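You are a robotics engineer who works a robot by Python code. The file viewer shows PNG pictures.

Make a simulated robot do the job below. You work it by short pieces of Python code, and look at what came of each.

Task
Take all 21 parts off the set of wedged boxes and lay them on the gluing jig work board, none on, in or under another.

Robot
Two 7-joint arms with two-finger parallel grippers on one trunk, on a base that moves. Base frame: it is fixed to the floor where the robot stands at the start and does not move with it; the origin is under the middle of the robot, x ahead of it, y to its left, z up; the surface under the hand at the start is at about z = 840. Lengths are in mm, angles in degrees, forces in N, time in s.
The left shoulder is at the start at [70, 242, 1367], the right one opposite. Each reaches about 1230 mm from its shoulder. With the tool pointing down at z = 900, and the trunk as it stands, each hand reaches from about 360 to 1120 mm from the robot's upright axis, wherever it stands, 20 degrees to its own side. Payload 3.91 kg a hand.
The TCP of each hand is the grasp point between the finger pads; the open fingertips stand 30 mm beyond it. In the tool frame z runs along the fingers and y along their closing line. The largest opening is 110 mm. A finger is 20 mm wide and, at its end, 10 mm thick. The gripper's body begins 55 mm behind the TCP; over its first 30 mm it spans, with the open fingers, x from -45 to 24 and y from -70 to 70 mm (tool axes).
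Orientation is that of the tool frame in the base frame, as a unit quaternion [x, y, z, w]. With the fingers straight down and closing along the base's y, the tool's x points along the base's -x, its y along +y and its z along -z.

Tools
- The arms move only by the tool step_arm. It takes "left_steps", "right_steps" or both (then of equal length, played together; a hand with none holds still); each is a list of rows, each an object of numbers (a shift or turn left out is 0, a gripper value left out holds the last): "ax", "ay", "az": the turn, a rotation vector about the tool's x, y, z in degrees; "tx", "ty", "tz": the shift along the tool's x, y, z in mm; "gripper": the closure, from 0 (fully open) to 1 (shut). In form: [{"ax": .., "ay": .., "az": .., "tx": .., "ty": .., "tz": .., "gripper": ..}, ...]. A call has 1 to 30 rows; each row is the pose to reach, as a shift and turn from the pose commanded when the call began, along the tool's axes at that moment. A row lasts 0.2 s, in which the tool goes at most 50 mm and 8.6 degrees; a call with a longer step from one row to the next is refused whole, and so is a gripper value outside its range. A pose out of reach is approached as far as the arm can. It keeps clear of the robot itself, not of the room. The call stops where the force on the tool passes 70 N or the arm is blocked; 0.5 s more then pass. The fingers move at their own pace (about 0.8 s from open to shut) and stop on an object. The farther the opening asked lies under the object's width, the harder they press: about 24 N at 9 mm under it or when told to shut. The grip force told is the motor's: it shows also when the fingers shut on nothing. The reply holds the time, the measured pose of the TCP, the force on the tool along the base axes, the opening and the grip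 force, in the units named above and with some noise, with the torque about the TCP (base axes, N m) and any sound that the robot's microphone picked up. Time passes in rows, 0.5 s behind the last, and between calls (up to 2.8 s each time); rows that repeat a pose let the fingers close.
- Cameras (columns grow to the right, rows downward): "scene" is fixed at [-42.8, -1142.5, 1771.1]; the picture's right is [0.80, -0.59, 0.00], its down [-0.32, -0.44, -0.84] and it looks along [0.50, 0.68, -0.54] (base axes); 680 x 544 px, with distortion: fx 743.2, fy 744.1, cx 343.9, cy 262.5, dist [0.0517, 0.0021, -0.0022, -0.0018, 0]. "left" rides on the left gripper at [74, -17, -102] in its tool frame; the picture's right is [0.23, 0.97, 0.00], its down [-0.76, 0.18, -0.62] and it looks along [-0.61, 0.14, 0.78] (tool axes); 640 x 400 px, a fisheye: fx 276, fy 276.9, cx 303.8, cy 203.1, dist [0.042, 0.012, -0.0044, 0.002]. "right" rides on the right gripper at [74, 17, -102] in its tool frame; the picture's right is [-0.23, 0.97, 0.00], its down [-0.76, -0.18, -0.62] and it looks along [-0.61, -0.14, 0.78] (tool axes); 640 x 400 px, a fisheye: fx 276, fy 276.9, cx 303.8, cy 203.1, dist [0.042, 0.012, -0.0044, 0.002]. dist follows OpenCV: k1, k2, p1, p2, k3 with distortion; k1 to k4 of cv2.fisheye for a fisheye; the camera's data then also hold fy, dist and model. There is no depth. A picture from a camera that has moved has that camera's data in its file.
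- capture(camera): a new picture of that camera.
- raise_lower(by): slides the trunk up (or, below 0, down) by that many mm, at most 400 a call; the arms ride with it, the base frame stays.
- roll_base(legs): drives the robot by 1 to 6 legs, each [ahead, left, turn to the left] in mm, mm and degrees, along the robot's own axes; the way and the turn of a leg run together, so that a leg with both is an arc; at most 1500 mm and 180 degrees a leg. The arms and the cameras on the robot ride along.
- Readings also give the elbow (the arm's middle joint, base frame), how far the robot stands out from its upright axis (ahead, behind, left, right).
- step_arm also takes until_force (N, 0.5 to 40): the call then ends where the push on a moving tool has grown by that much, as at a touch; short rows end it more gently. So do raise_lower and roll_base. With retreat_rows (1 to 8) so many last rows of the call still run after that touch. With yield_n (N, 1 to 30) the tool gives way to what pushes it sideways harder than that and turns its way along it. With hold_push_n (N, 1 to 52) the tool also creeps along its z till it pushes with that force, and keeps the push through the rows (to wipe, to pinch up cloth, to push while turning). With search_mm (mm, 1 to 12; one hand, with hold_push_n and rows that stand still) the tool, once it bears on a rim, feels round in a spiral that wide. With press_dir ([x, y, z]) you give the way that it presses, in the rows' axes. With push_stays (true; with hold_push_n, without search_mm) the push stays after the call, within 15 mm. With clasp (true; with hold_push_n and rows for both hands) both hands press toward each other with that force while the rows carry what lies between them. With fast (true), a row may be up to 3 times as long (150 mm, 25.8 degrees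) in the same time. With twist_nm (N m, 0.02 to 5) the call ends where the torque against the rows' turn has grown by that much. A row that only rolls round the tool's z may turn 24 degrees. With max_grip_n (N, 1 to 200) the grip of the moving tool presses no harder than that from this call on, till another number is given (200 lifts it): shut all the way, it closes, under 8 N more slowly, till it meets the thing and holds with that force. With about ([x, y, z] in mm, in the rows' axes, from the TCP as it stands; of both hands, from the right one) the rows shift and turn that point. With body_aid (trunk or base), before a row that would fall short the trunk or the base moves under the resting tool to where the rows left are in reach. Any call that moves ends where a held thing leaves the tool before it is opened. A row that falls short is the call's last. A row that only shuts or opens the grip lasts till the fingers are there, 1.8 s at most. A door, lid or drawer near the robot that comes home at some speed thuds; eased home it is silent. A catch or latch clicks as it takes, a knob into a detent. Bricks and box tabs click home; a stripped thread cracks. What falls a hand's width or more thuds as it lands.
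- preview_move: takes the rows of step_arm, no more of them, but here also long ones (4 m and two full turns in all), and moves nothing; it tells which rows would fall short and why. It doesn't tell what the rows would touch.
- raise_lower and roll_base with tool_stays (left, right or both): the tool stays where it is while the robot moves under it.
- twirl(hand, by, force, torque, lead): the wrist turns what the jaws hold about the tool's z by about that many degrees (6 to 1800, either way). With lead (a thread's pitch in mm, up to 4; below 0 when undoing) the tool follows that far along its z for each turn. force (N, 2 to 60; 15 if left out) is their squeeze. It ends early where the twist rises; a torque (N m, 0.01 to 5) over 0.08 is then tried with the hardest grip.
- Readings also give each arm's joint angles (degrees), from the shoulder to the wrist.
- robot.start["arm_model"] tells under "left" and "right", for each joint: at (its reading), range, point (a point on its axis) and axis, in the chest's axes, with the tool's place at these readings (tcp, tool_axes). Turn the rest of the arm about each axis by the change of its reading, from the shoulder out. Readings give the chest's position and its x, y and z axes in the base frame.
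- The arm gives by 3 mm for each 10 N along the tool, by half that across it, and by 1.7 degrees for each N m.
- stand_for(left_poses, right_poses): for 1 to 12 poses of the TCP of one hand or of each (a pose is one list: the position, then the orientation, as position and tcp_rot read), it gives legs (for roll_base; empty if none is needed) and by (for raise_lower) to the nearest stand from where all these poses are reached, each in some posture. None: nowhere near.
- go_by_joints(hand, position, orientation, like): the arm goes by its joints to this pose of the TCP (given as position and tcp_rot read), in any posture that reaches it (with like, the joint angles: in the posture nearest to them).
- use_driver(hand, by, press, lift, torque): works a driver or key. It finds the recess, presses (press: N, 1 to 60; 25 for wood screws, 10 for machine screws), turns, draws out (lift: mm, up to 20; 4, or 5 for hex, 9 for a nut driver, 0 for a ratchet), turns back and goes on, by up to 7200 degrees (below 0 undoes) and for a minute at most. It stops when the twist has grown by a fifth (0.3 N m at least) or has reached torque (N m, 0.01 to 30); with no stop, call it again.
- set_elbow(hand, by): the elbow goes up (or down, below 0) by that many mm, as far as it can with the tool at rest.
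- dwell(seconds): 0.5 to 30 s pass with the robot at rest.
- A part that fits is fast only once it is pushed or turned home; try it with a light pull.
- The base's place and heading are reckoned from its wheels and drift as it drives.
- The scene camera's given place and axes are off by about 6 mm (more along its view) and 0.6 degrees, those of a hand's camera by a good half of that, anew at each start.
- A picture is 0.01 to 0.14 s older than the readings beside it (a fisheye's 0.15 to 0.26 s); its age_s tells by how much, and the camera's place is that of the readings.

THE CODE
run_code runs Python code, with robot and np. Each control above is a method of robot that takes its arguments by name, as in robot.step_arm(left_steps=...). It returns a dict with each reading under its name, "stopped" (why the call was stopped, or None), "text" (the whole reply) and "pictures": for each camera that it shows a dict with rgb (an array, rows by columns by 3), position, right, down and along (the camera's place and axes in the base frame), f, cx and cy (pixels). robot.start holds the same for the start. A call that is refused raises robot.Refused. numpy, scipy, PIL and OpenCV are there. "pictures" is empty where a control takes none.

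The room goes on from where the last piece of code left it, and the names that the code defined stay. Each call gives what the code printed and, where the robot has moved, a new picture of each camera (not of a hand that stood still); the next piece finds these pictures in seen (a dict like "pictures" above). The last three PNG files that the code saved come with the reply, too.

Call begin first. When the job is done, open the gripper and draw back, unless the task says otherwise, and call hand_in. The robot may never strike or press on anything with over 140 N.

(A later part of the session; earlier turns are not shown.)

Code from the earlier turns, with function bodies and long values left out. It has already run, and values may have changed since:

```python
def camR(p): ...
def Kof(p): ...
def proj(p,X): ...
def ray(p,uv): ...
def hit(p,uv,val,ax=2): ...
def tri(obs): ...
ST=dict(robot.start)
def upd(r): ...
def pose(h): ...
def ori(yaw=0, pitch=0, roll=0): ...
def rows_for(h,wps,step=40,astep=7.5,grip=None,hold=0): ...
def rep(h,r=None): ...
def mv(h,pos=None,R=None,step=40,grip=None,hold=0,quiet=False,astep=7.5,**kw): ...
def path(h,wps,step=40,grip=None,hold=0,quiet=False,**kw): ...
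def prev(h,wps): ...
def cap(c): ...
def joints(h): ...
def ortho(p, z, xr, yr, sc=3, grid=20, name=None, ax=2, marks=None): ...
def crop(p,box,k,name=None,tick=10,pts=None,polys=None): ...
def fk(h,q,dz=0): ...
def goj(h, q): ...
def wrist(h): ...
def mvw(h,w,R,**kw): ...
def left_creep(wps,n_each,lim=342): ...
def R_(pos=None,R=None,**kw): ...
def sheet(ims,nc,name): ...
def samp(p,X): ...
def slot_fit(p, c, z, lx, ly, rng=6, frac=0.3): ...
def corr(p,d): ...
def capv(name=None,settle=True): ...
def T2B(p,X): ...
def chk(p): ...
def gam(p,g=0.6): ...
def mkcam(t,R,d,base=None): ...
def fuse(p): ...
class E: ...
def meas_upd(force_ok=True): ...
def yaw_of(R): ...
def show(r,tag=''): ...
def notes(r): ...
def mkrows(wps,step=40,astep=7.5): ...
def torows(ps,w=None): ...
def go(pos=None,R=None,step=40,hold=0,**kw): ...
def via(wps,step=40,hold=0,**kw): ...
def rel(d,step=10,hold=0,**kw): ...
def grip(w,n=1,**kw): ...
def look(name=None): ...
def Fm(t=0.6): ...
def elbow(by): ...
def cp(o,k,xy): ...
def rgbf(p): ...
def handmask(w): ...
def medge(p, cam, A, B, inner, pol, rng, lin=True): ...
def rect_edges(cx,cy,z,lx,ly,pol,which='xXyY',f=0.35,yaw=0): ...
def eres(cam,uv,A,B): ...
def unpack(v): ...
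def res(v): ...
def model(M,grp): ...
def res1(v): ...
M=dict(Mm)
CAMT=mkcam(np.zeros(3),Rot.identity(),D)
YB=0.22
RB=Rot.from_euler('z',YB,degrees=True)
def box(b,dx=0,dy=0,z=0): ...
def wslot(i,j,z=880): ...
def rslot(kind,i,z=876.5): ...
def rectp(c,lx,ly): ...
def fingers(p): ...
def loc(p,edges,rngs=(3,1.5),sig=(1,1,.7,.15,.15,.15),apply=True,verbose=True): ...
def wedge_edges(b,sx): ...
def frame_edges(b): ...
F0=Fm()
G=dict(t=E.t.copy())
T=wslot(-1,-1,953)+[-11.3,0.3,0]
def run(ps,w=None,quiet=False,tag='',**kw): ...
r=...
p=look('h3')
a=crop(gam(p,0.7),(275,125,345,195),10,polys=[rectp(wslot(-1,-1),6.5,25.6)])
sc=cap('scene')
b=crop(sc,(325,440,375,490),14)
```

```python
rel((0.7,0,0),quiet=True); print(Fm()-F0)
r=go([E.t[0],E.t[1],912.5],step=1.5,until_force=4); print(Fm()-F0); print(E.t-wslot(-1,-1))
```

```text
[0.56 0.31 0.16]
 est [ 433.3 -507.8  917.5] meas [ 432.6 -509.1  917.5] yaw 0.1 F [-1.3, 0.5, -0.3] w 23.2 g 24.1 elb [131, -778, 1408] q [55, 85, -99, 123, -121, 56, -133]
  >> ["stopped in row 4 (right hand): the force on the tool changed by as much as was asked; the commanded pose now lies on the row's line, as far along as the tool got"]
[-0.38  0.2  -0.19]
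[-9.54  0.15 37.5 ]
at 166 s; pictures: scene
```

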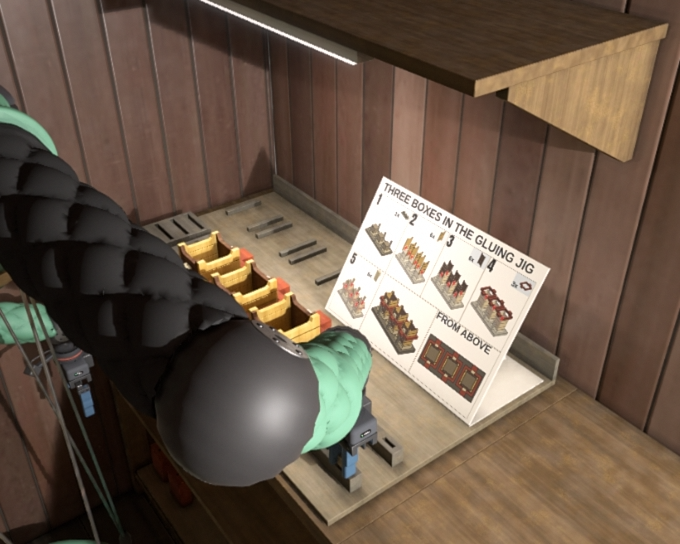

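```python
grip(38)
rel((0,0,60),step=15,quiet=True)
pa=look()
via([((520,-430,1075),ori(YB)),(box(-1,58,0,1078),ori(YB))],step=40)
p=look(); loc(p,model(M,'jw'))
go(box(-1,58,0,1030),ori(YB),step=15)
p=look('g1'); loc(p,model(M,'jw'))
sheet([crop(gam(pa,0.7),(240,90,380,220),6),crop(gam(p,0.7),(240,90,380,220),6,polys=[rectp(box(-1,51,0,986.5),14,24),rectp(box(-1,40,0,1002),8,50)]+fingers(p))],2,'a.png')
```

```text
grip 38 -> 38.2 g 0.1 F [-0.5, 0.5, 0.0] T [0.0, 0.02, -0.02]
 est [ 549.7 -260.3 1077.7] meas [ 549.4 -258.7 1077.5] yaw 0.2 F [0.8, -0.3, -0.6] w 38.2 g 0.0 elb [331, -706, 1346] q [68, 62, -88, 130, -110, 82, -112]
loc n 42 d [ 0.08  0.84  0.09  0.01  0.09 -0.07] rms 0.59
 est [ 550.2 -262.6 1030. ] meas [ 550.6 -265.1 1030. ] yaw 0.3 F [0.0, 0.2, -0.2] w 38.2 g 0.0 elb [330, -702, 1329] q [64, 62, -90, 127, -114, 79, -113]
loc n 36 d [ 0.45 -0.76  0.62  0.08  0.08  0.16] rms 0.66
at 173 s; pictures: scene, right, a.png
```

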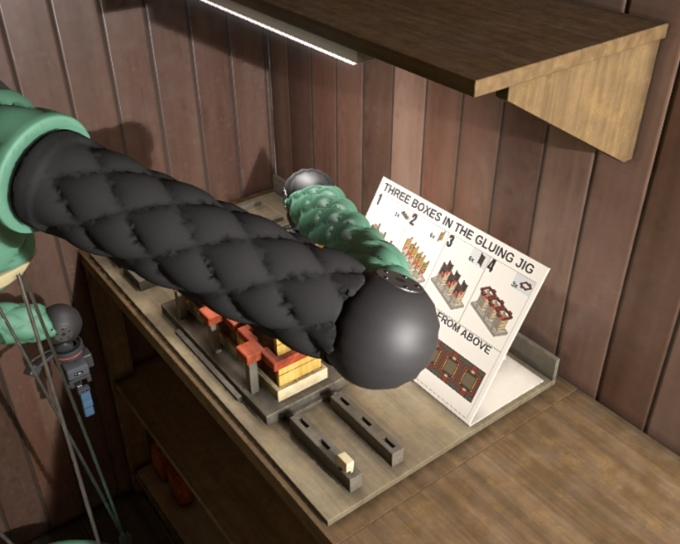

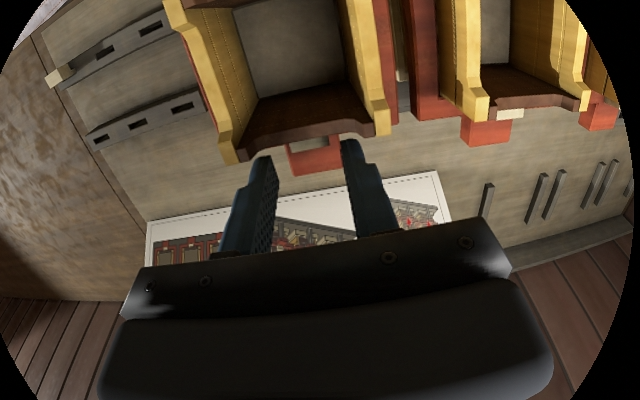

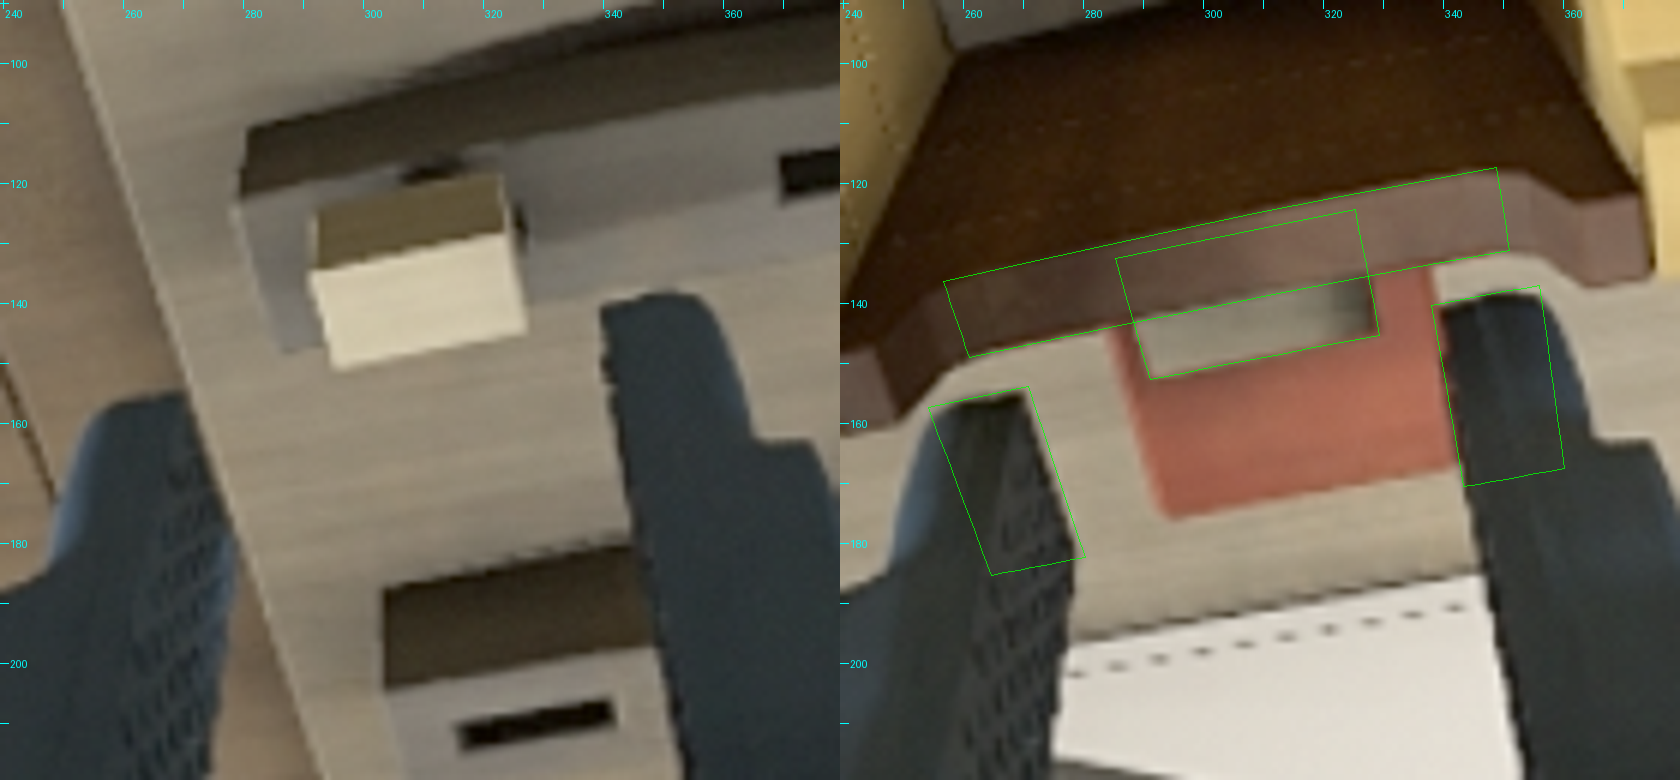

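```python
def pick_wedge(b,sx):
    r=go(box(b,sx*58,0,1001),ori(YB),step=5,until_force=4)
    if r['stopped']: return False
    grip(0,n=2); print('after close',Fm()-F0)
    if not 21<ST['right_grip_width']<25: return False
    r=rel((0,0,45),step=5,until_force=12)
    if r['stopped']: return False
    rel((sx*6,0,12),quiet=True); return True
def hover_wedge(sx,j,name='a.png'):
    T=wslot(sx,j,953)+RB.apply([sx*9.7,0.3,0])
    via([((E.t[0],min(E.t[1],-385),E.t[2]),None),(T+[0,0,27],ori(YB))],step=35,quiet=True)
    p=look(); loc(p,model(M,'w'))
    go(T,ori(YB),step=10,quiet=True)
    p=look('h3'); loc(p,model(M,'w'))
    a=crop(gam(p,0.7),(270,95,350,185),9,polys=[rectp(wslot(sx,j),6.5,25.6)])
    sc=cap('scene'); u=proj(sc,wslot(sx,j)).astype(int); b=crop(sc,(u[0]-25,u[1]-35,u[0]+25,u[1]+23),14)
    sheet([a,b],2,name); print('off',E.t-T); return T
if pick_wedge(-1,1): T=hover_wedge(1,-1)
```

```text
est [ 550.  -262.3 1001. ] meas [ 549.  -263.  1001.4] yaw 0.2 F [-0.2, -0.5, -0.5] w 38.2 g 0.0 elb [334, -694, 1318] q [62, 61, -91, 126, -117, 78, -112]
grip 0 -> 23.0 g 23.8 F [-0.2, 1.3, 0.8] T [-0.03, 0.02, -0.01]
after close [-0.5  -0.19  1.51]
 est [ 550.  -262.5 1046.5] meas [ 550.6 -263.1 1048.4] yaw 0.2 F [-0.9, -0.5, -0.7] w 23.0 g 24.2 elb [333, -704, 1336] q [65, 62, -90, 128, -113, 81, -112]
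loc n 12 d [ 0.35  0.23 -0.47 -0.03 -0.02 -0.01] rms 0.36
loc n 12 d [ 0.67  0.41 -0.41 -0.02 -0.03 -0.03] rms 0.88
off [ 0.45  0.25 -0.33]
at 184 s; pictures: scene, right, a.png
```

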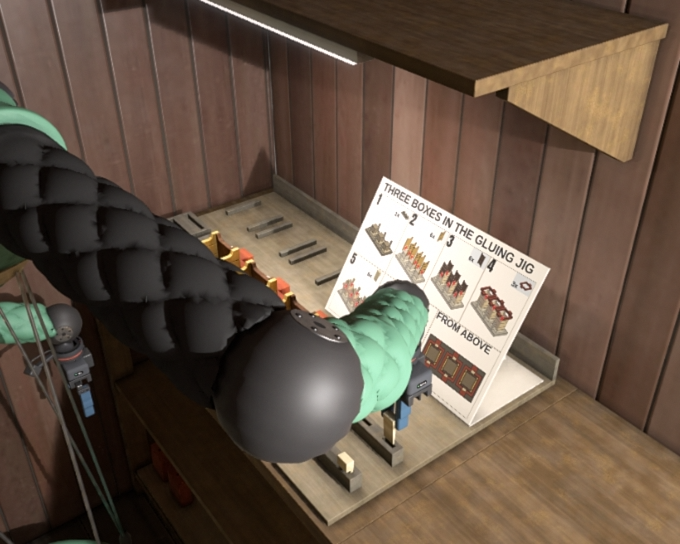

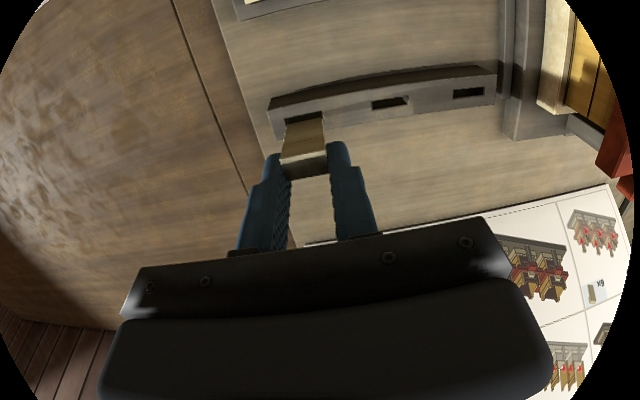

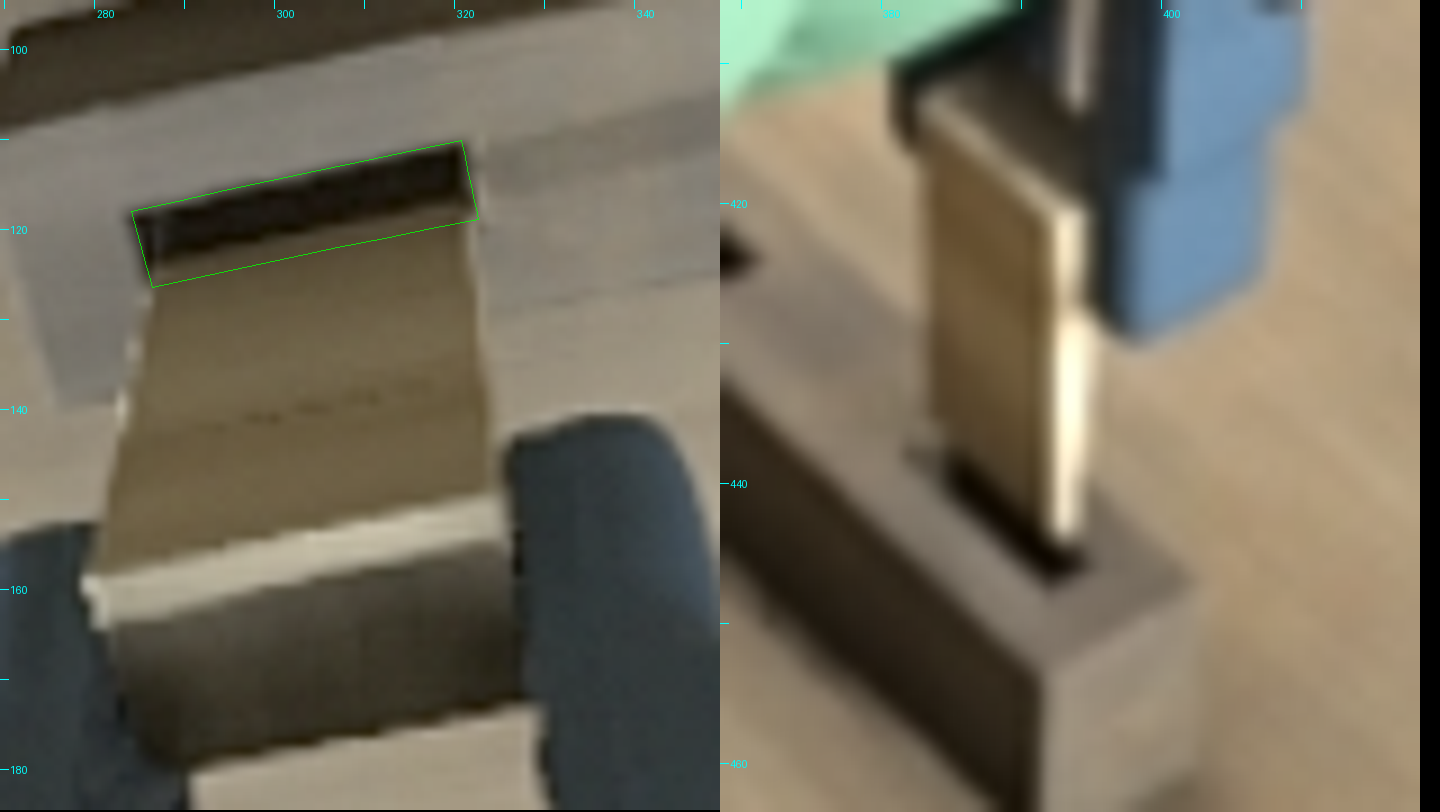

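```python
for zt in(66,67,68): print(hit(CAMT,cp((270,95),9,(152,270)),zt),hit(CAMT,cp((270,95),9,(466,201)),zt))
print('top',hit(CAMT,cp((270,95),9,(83,580)),14.5),hit(CAMT,cp((270,95),9,(503,492)),14.5))
def insert_wedge(T):
    go(T,ori(YB),quiet=True)
    r=go([E.t[0],E.t[1],938],step=3,until_force=3)
    if r['stopped']: print('F',Fm()-F0); return False
    for k in range(3):
        r=go([E.t[0],E.t[1],915],step=4,until_force=3.5); f=Fm()-F0; print('F',f)
        if E.t[2]<919.5 or np.linalg.norm(f[:2])<0.5: break
        rel(np.r_[np.clip(f[:2]*0.5,-.8,.8),0],quiet=True)
    if E.t[2]>920.5: return False
    grip(38); rel((0,0,60),step=15,quiet=True); return True
print(insert_wedge(T+[-0.4,0,0]))
```

```text
[ 11.09 -12.01  66.  ] [11.32 11.74 66.  ]
[ 10.7  -12.17  67.  ] [10.93 11.71 67.  ]
[ 10.31 -12.34  68.  ] [10.55 11.68 68.  ]
top [ 14.04 -12.02  14.5 ] [14.3  11.89 14.5 ]
 est [ 537.1 -507.3  938. ] meas [ 537.4 -507.3  937.8] yaw 0.2 F [-0.2, 0.5, -0.3] w 23.0 g 23.6 elb [184, -765, 1379] q [56, 79, -91, 115, -112, 62, -139]
 est [ 537.1 -507.3  919.3] meas [ 537.1 -508.1  919.3] yaw 0.2 F [1.2, -0.6, -0.3] w 23.0 g 24.3 elb [194, -763, 1369] q [54, 78, -92, 113, -113, 60, -138]
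  >> ["stopped in row 6 (right hand): the force on the tool changed by as much as was asked; the commanded pose now lies on the row's line, as far along as the tool got"]
F [ 0.54 -0.36 -0.16]
grip 38 -> 38.0 g 0.0 F [-0.4, -0.4, 0.2] T [-0.02, 0.01, 0.0]
True
at 191 s; pictures: scene, right
```

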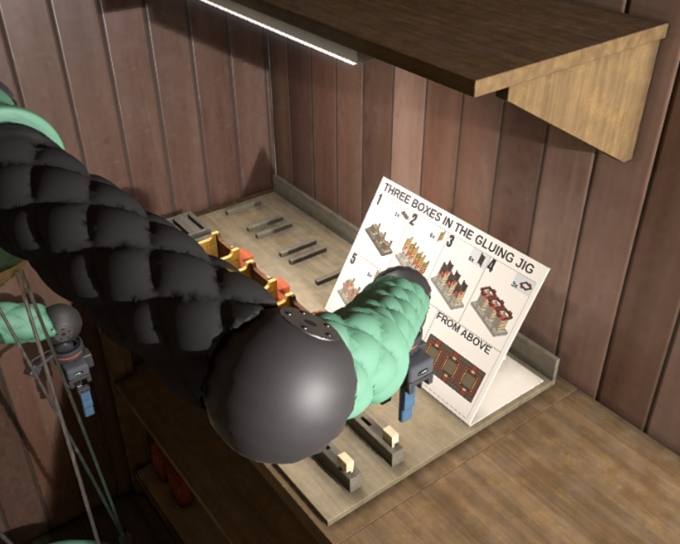

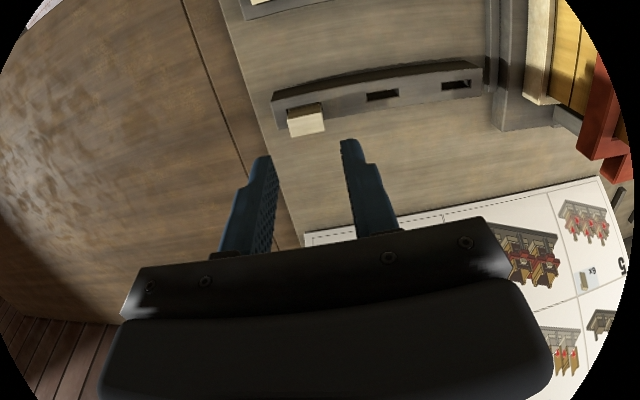

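```python
def approach_wedge(b,sx):
    via([((E.t[0],E.t[1],max(E.t[2],1068)),None),(box(b,sx*58,0,1068),ori(YB))],step=40,quiet=True)
    p=look(); loc(p,model(M,'jw'))
    go(box(b,sx*58,0,1030),ori(YB),step=15,quiet=True)
    p=look('g1'); x=loc(p,model(M,'jw'))
    crop(gam(p,0.7),(240,90,380,220),6,'b.png',polys=[rectp(box(b,sx*51,0,986.5),14,24),rectp(box(b,sx*40,0,1002),8,50)]+fingers(p))
    go(box(b,sx*58,0,1028),ori(YB),quiet=True)
    return x is not None and np.abs(x[:3]).max()<1.6
if approach_wedge(0,-1) and pick_wedge(0,-1): T=hover_wedge(-1,0)
```

```text
loc n 35 d [-0.23 -0.48  0.15  0.02  0.02 -0.09] rms 0.59
loc n 38 d [-0.29 -0.05 -0.62 -0.12  0.2   0.18] rms 0.72
 est [ 433.4 -127.8 1000.8] meas [ 432.  -128.5  999.8] yaw 0.2 F [0.1, 0.2, 0.6] w 38.0 g 0.0 elb [386, -620, 1238] q [55, 48, -92, 136, -127, 87, -92]
grip 0 -> 23.1 g 23.6 F [-0.5, -0.1, 0.6] T [-0.02, 0.01, 0.0]
after close [0.01 0.07 0.57]
 est [ 433.2 -127.8 1045.8] meas [ 432.6 -127.3 1046.2] yaw 0.2 F [-0.1, -0.8, 0.0] w 23.1 g 23.9 elb [395, -624, 1257] q [58, 49, -90, 139, -122, 90, -90]
loc n 13 d [ 0.5  -0.41  0.93  0.01 -0.05 -0.08] rms 1.01
loc n 9 d [-0.3   0.4  -0.03 -0.    0.01  0.07] rms 1.29
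off [-0.29  0.38 -0.47]
at 208 s; pictures: scene, right, b.png, a.png
```

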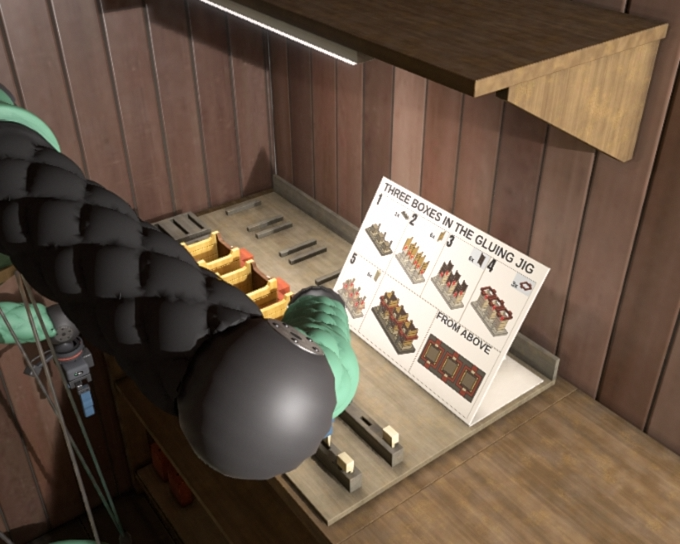

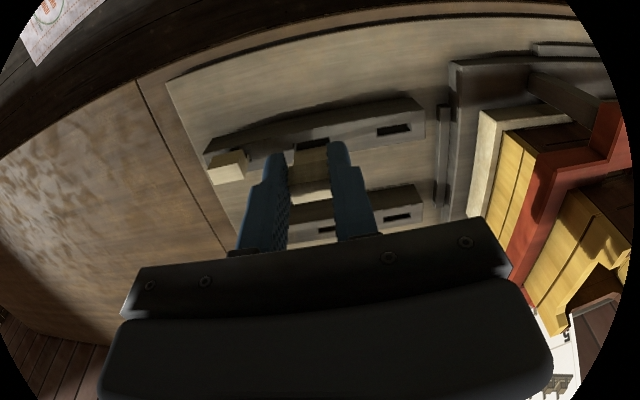

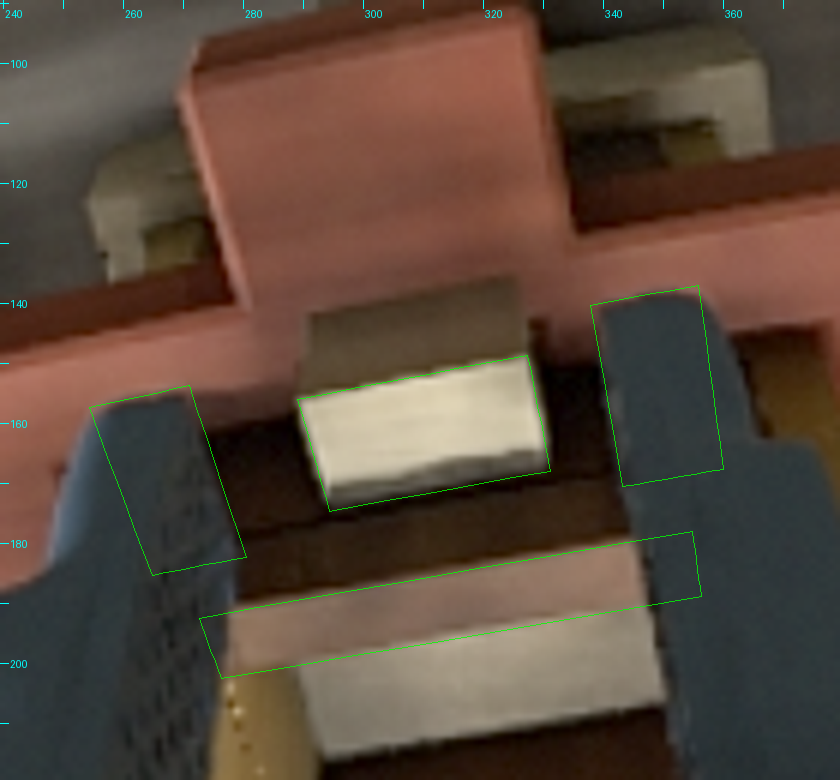

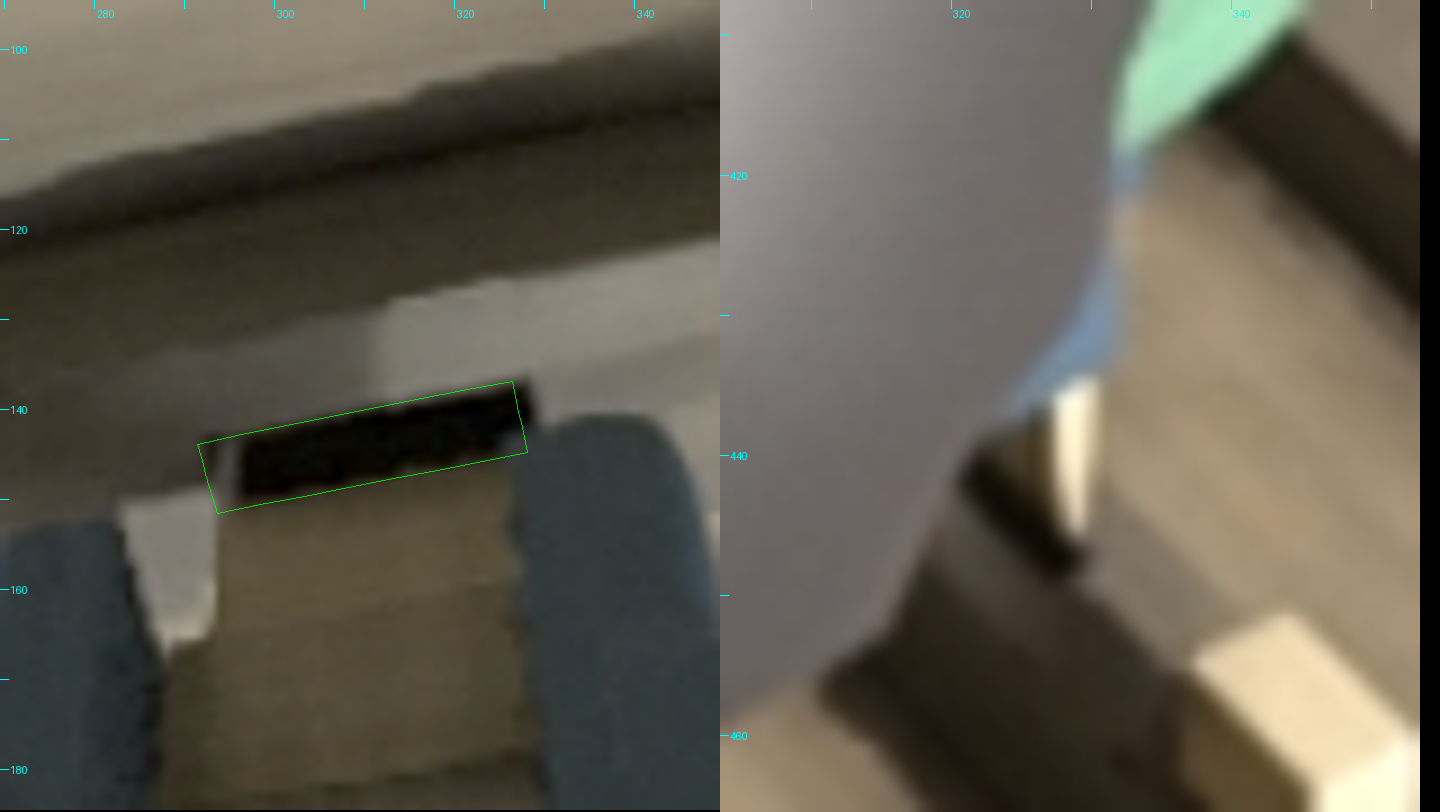

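```python
def wedge_off(sx,tipR,slotR):
    # crop coords (origin 270,95, x9) of the tip's near edge +y end, and the slot's near edge +y corner
    a=hit(CAMT,cp((270,95),9,tipR),67); b=hit(CAMT,cp((270,95),9,slotR),E.t[2]-880); print('tip',a,'slot',b); return a,b
print(hit(CAMT,cp((270,95),9,(222,500)),67),hit(CAMT,cp((270,95),9,(505,455)),67))
print([hit(CAMT,cp((270,95),9,q),E.t[2]-880) for q in((212,437),(528,375),(540,432))])
```

```text
[ -9.41 -11.79  67.  ] [-10.35  10.61  67.  ]
[array([ -6.5 , -12.1 ,  72.53]), array([-6.6 , 13.5 , 72.53]), array([-11.74,  13.54,  72.53])]
at 208 s; pictures: none, as the robot has not moved
```

```python
ok=insert_wedge(E.t+[-1.0,0.5,0]); print(ok)
if ok and approach_wedge(0,1) and pick_wedge(0,1): T=hover_wedge(1,0)
```

```text
est [ 431.7 -447.2  938. ] meas [ 431.6 -448.4  938. ] yaw 0.2 F [-0.1, 0.0, -0.5] w 23.1 g 24.7 elb [153, -772, 1392] q [51, 82, -94, 127, -123, 62, -126]
 est [ 431.7 -447.2  919.3] meas [ 430.7 -448.2  919.3] yaw 0.2 F [0.0, 1.3, -0.7] w 23.1 g 23.9 elb [161, -771, 1381] q [49, 81, -94, 126, -125, 60, -125]
  >> ["stopped in row 6 (right hand): the force on the tool changed by as much as was asked; the commanded pose now lies on the row's line, as far along as the tool got"]
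F [-0.16  1.56 -0.7 ]
grip 38 -> 38.2 g 0.0 F [0.4, -0.5, 0.5] T [0.03, 0.03, -0.01]
True
loc n 37 d [-0.22  0.22 -0.22 -0.07  0.01 -0.12] rms 0.90
loc n 31 d [ 0.65 -0.03 -0.6  -0.03  0.03 -0.06] rms 0.99
 est [ 549.5 -127.3 1001.2] meas [ 548.6 -127.6 1002.3] yaw 0.2 F [0.4, 0.4, 0.0] w 38.2 g 0.2 elb [413, -605, 1251] q [58, 46, -87, 124, -120, 86, -102]
grip 0 -> 22.9 g 24.1 F [-0.1, 0.1, -0.2] T [-0.06, 0.03, -0.01]
after close [-0.25 -0.08 -0.26]
 est [ 549.4 -127.4 1046.3] meas [ 549.2 -127.6 1046.6] yaw 0.3 F [-0.8, 0.5, -0.2] w 22.9 g 23.7 elb [419, -608, 1270] q [61, 47, -85, 126, -116, 88, -101]
loc n 12 d [ 0.1  -0.02  1.14 -0.02  0.01 -0.02] rms 0.97
loc n 11 d [ 0.54  0.53  0.06 -0.03  0.01  0.13] rms 1.03
off [0.55 0.68 0.02]
at 232 s; pictures: scene, right, b.png, a.png
```

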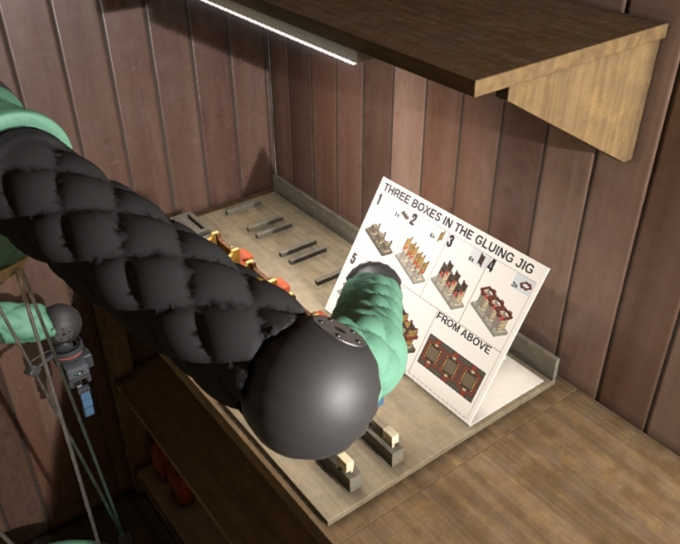

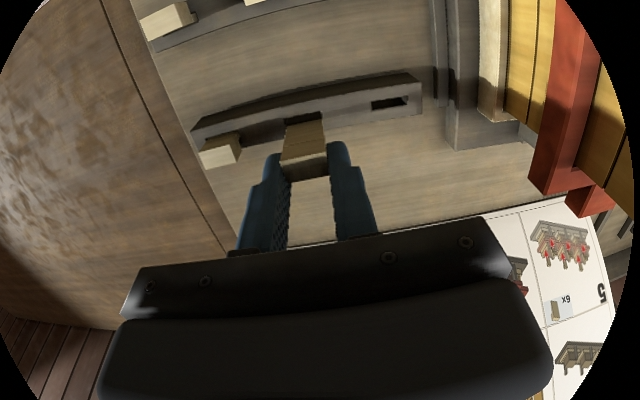

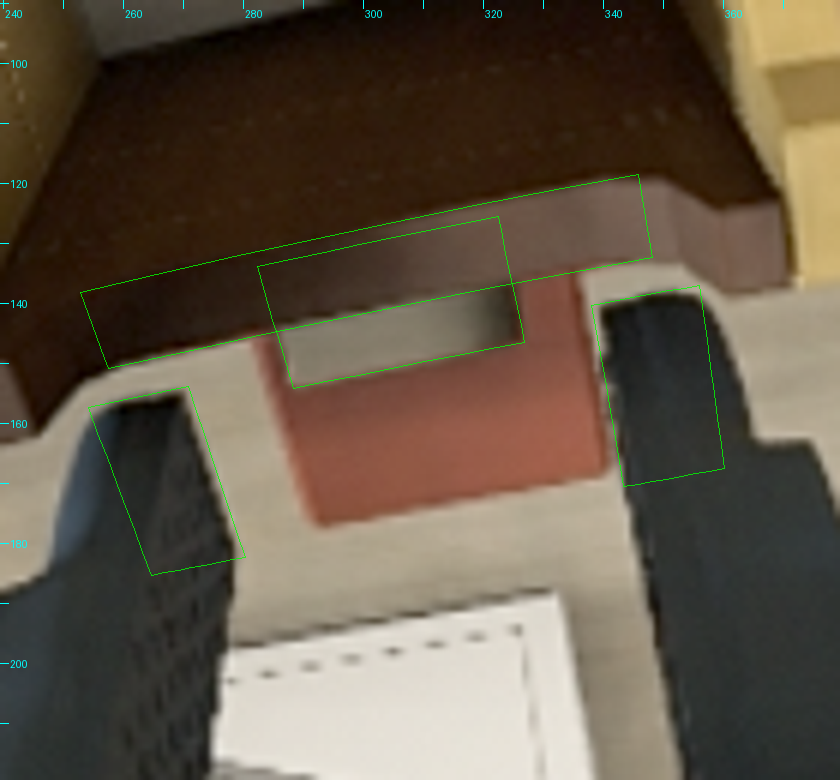

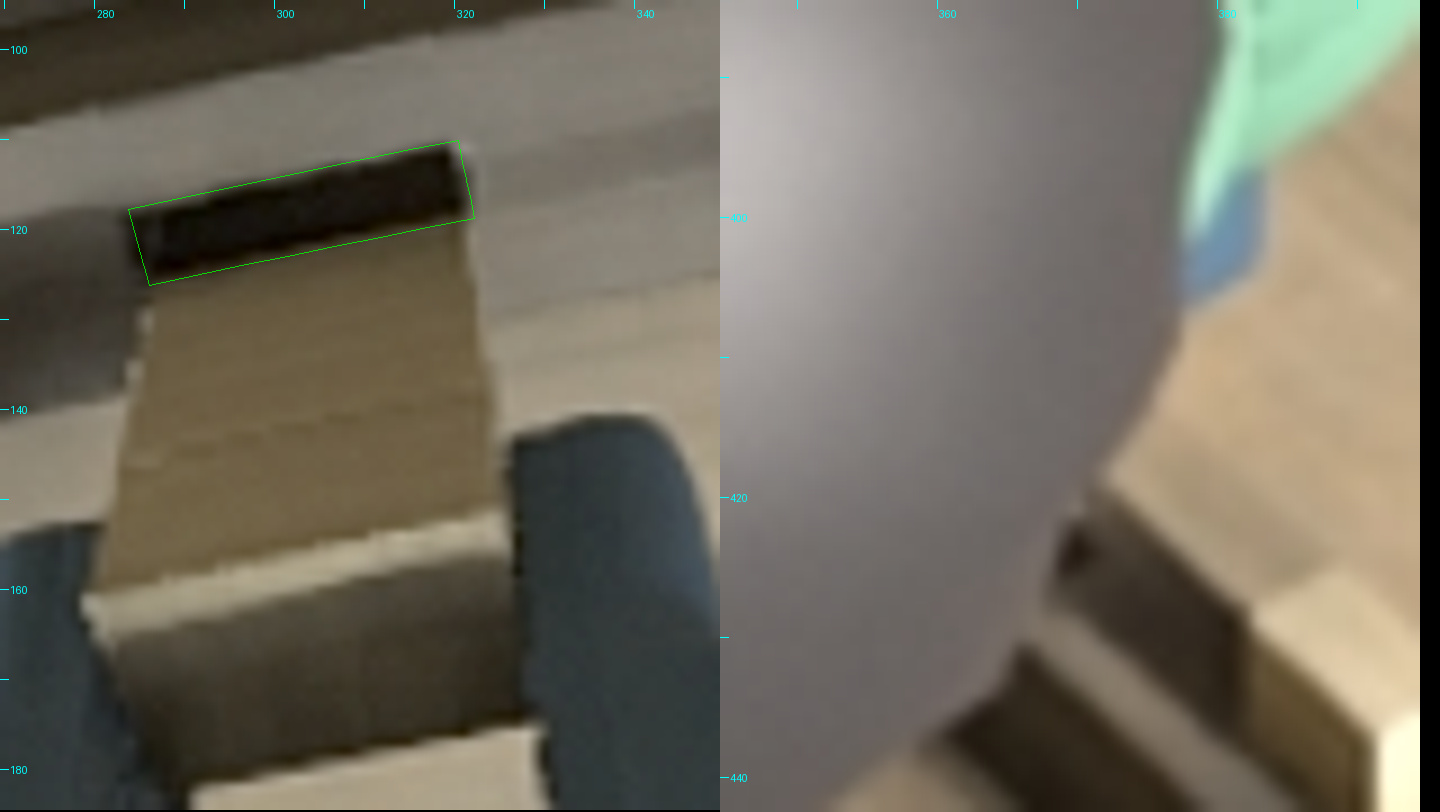

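```python
ok=insert_wedge(T+[-1.2,0,0]); print(ok)
if ok:
    via([((E.t[0],E.t[1],1068),None),(box(-1,-10,0,1075),ori(YB,-8))],quiet=True)
    p=look('fr'); loc(p,model(M,'j'))
    ortho(gam(p,0.75),968,(390,590),(-350,-170),6,10,'a.png')
```

```text
est [ 536.2 -447.4  938.1] meas [ 536.5 -448.5  939.1] yaw 0.3 F [0.0, -0.1, 0.4] w 22.9 g 23.6 elb [212, -756, 1357] q [52, 75, -88, 118, -116, 65, -132]
 est [ 536.2 -447.4  916.6] meas [ 536.7 -448.3  916.6] yaw 0.3 F [-0.5, 1.5, -0.5] w 22.9 g 23.9 elb [217, -751, 1346] q [51, 74, -88, 116, -117, 64, -132]
  >> ["stopped in row 6 (right hand): the force on the tool changed by as much as was asked; the commanded pose now lies on the row's line, as far along as the tool got"]
F [-0.31  0.63 -0.36]
grip 38 -> 38.0 g 0.0 F [1.2, -0.1, 0.4] T [0.0, -0.01, -0.02]
True
loc n 23 d [ 0.01  0.73  0.21 -0.09  0.02 -0.08] rms 0.33
at 241 s; pictures: scene, right, a.png
```

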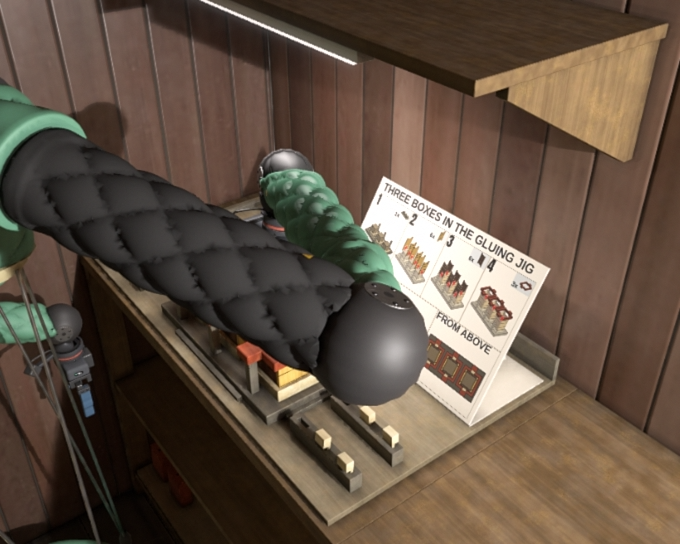

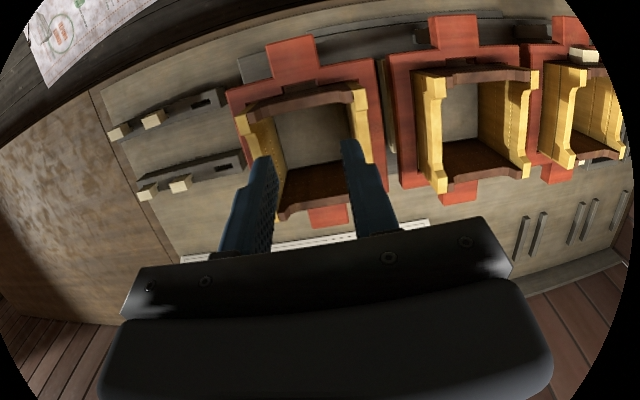

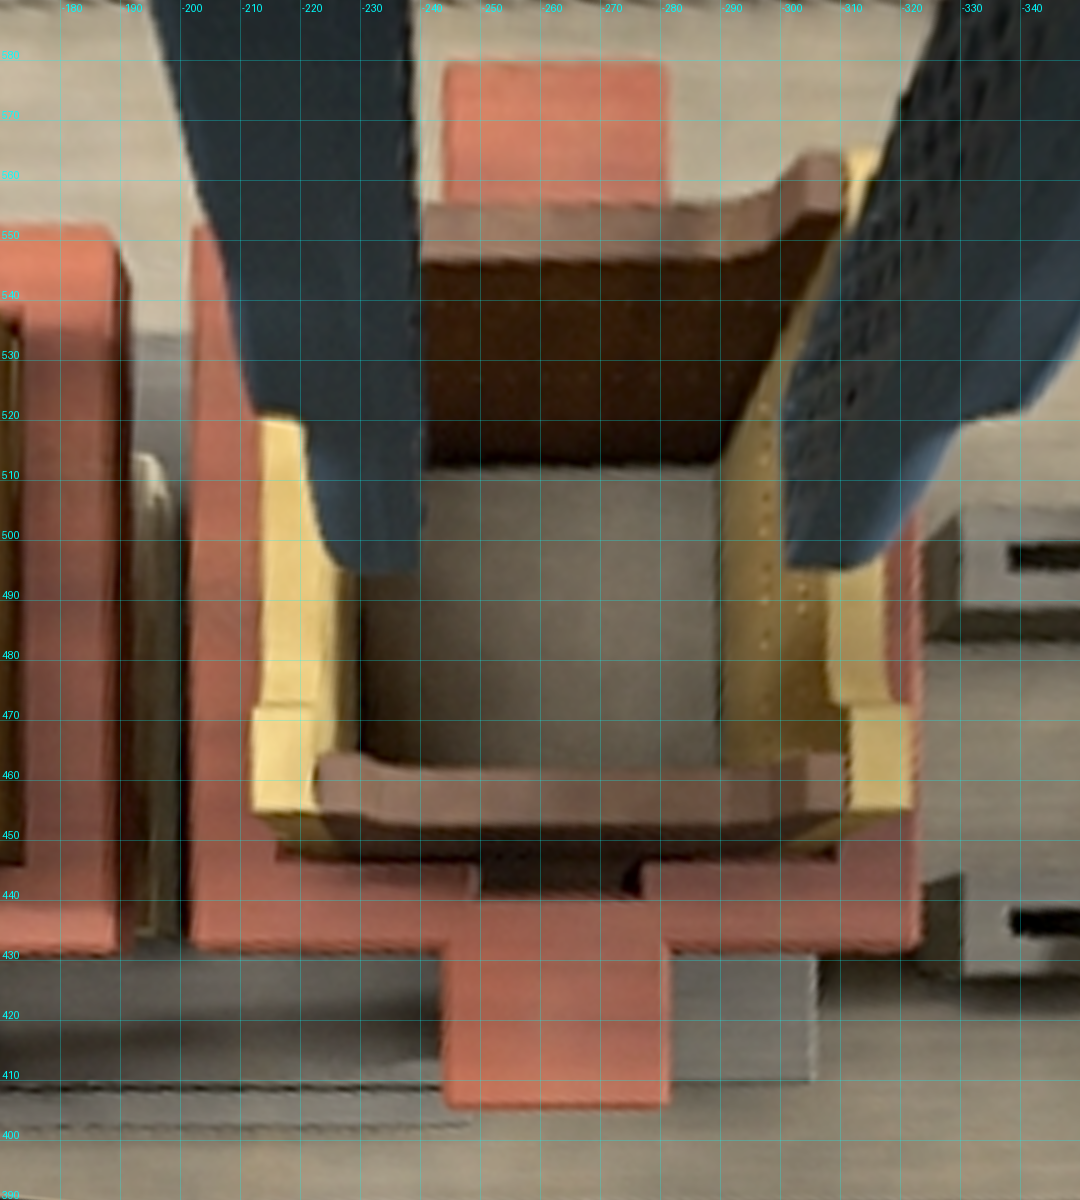

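```python
def approach_frame(b):
    via([((E.t[0],E.t[1],max(E.t[2],1062)),None),(box(b,-50,0,1062),ori(YB)),(box(b,-74,0,1040),ori(YB))],step=40,quiet=True,w=54)
    go(box(b,-74,0,1008),ori(YB),step=15,quiet=True)
    p=look('g1'); x=loc(p,frame_edges(b)[:3]+rect_edges(*box(b)[:2],968,120,120,0,'yY',yaw=np.radians(YB)))
    crop(gam(p,0.7),(200,80,420,240),5,'b.png',polys=[rectp(box(b,-73.5,0,968),27,36),rectp(box(b,0,0,968),120,120)]+fingers(p))
    go(box(b,-74,0,1006),ori(YB),quiet=True)
    r=go(box(b,-74,0,977),ori(YB),step=5,until_force=4)
    if r['stopped']: return False
    grip(0,n=2); print('after close',Fm()-F0)
    return 33<ST['right_grip_width']<38
if approach_frame(-1):
    pa=look('k0'); G['t']=E.t.copy()
    r=rel((0,0,8),step=2,until_force=8); print(Fm()-F0,ST['right_ft_torque'])
    pb=look('k1')
    sheet([crop(gam(q,0.7),(180,120,460,250),5,polys=[rectp(box(-1,0,0,968)+q['tcp'][0]-G['t'],120,120),rectp(box(-1,-73.5,0,968)+q['tcp'][0]-G['t'],27,36)]) for q in(pa,pb)],1,'a.png')
```

```text
loc n 3 d [-1.49  0.1  -0.65  0.01  0.02 -0.  ] rms 1.10
 est [ 418.3 -262.7  976.9] meas [ 420.1 -262.5  976.6] yaw 0.2 F [0.0, 0.3, 0.1] w 53.9 g 0.1 elb [265, -718, 1298] q [50, 66, -90, 137, -129, 78, -105]
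grip 0 -> 37.1 g 23.8 F [0.4, 0.6, -0.2] T [0.01, 0.07, 0.01]
after close [-0.13 -0.01 -0.24]
 est [ 419.2 -262.8  984.8] meas [ 421.3 -262.2  984.8] yaw 0.2 F [0.1, 0.4, -0.9] w 37.1 g 23.7 elb [265, -724, 1299] q [50, 66, -90, 137, -128, 78, -105]
[-0.23 -0.23 -0.59] [0.01, 0.06, 0.01]
at 251 s; pictures: scene, right, b.png, a.png
```

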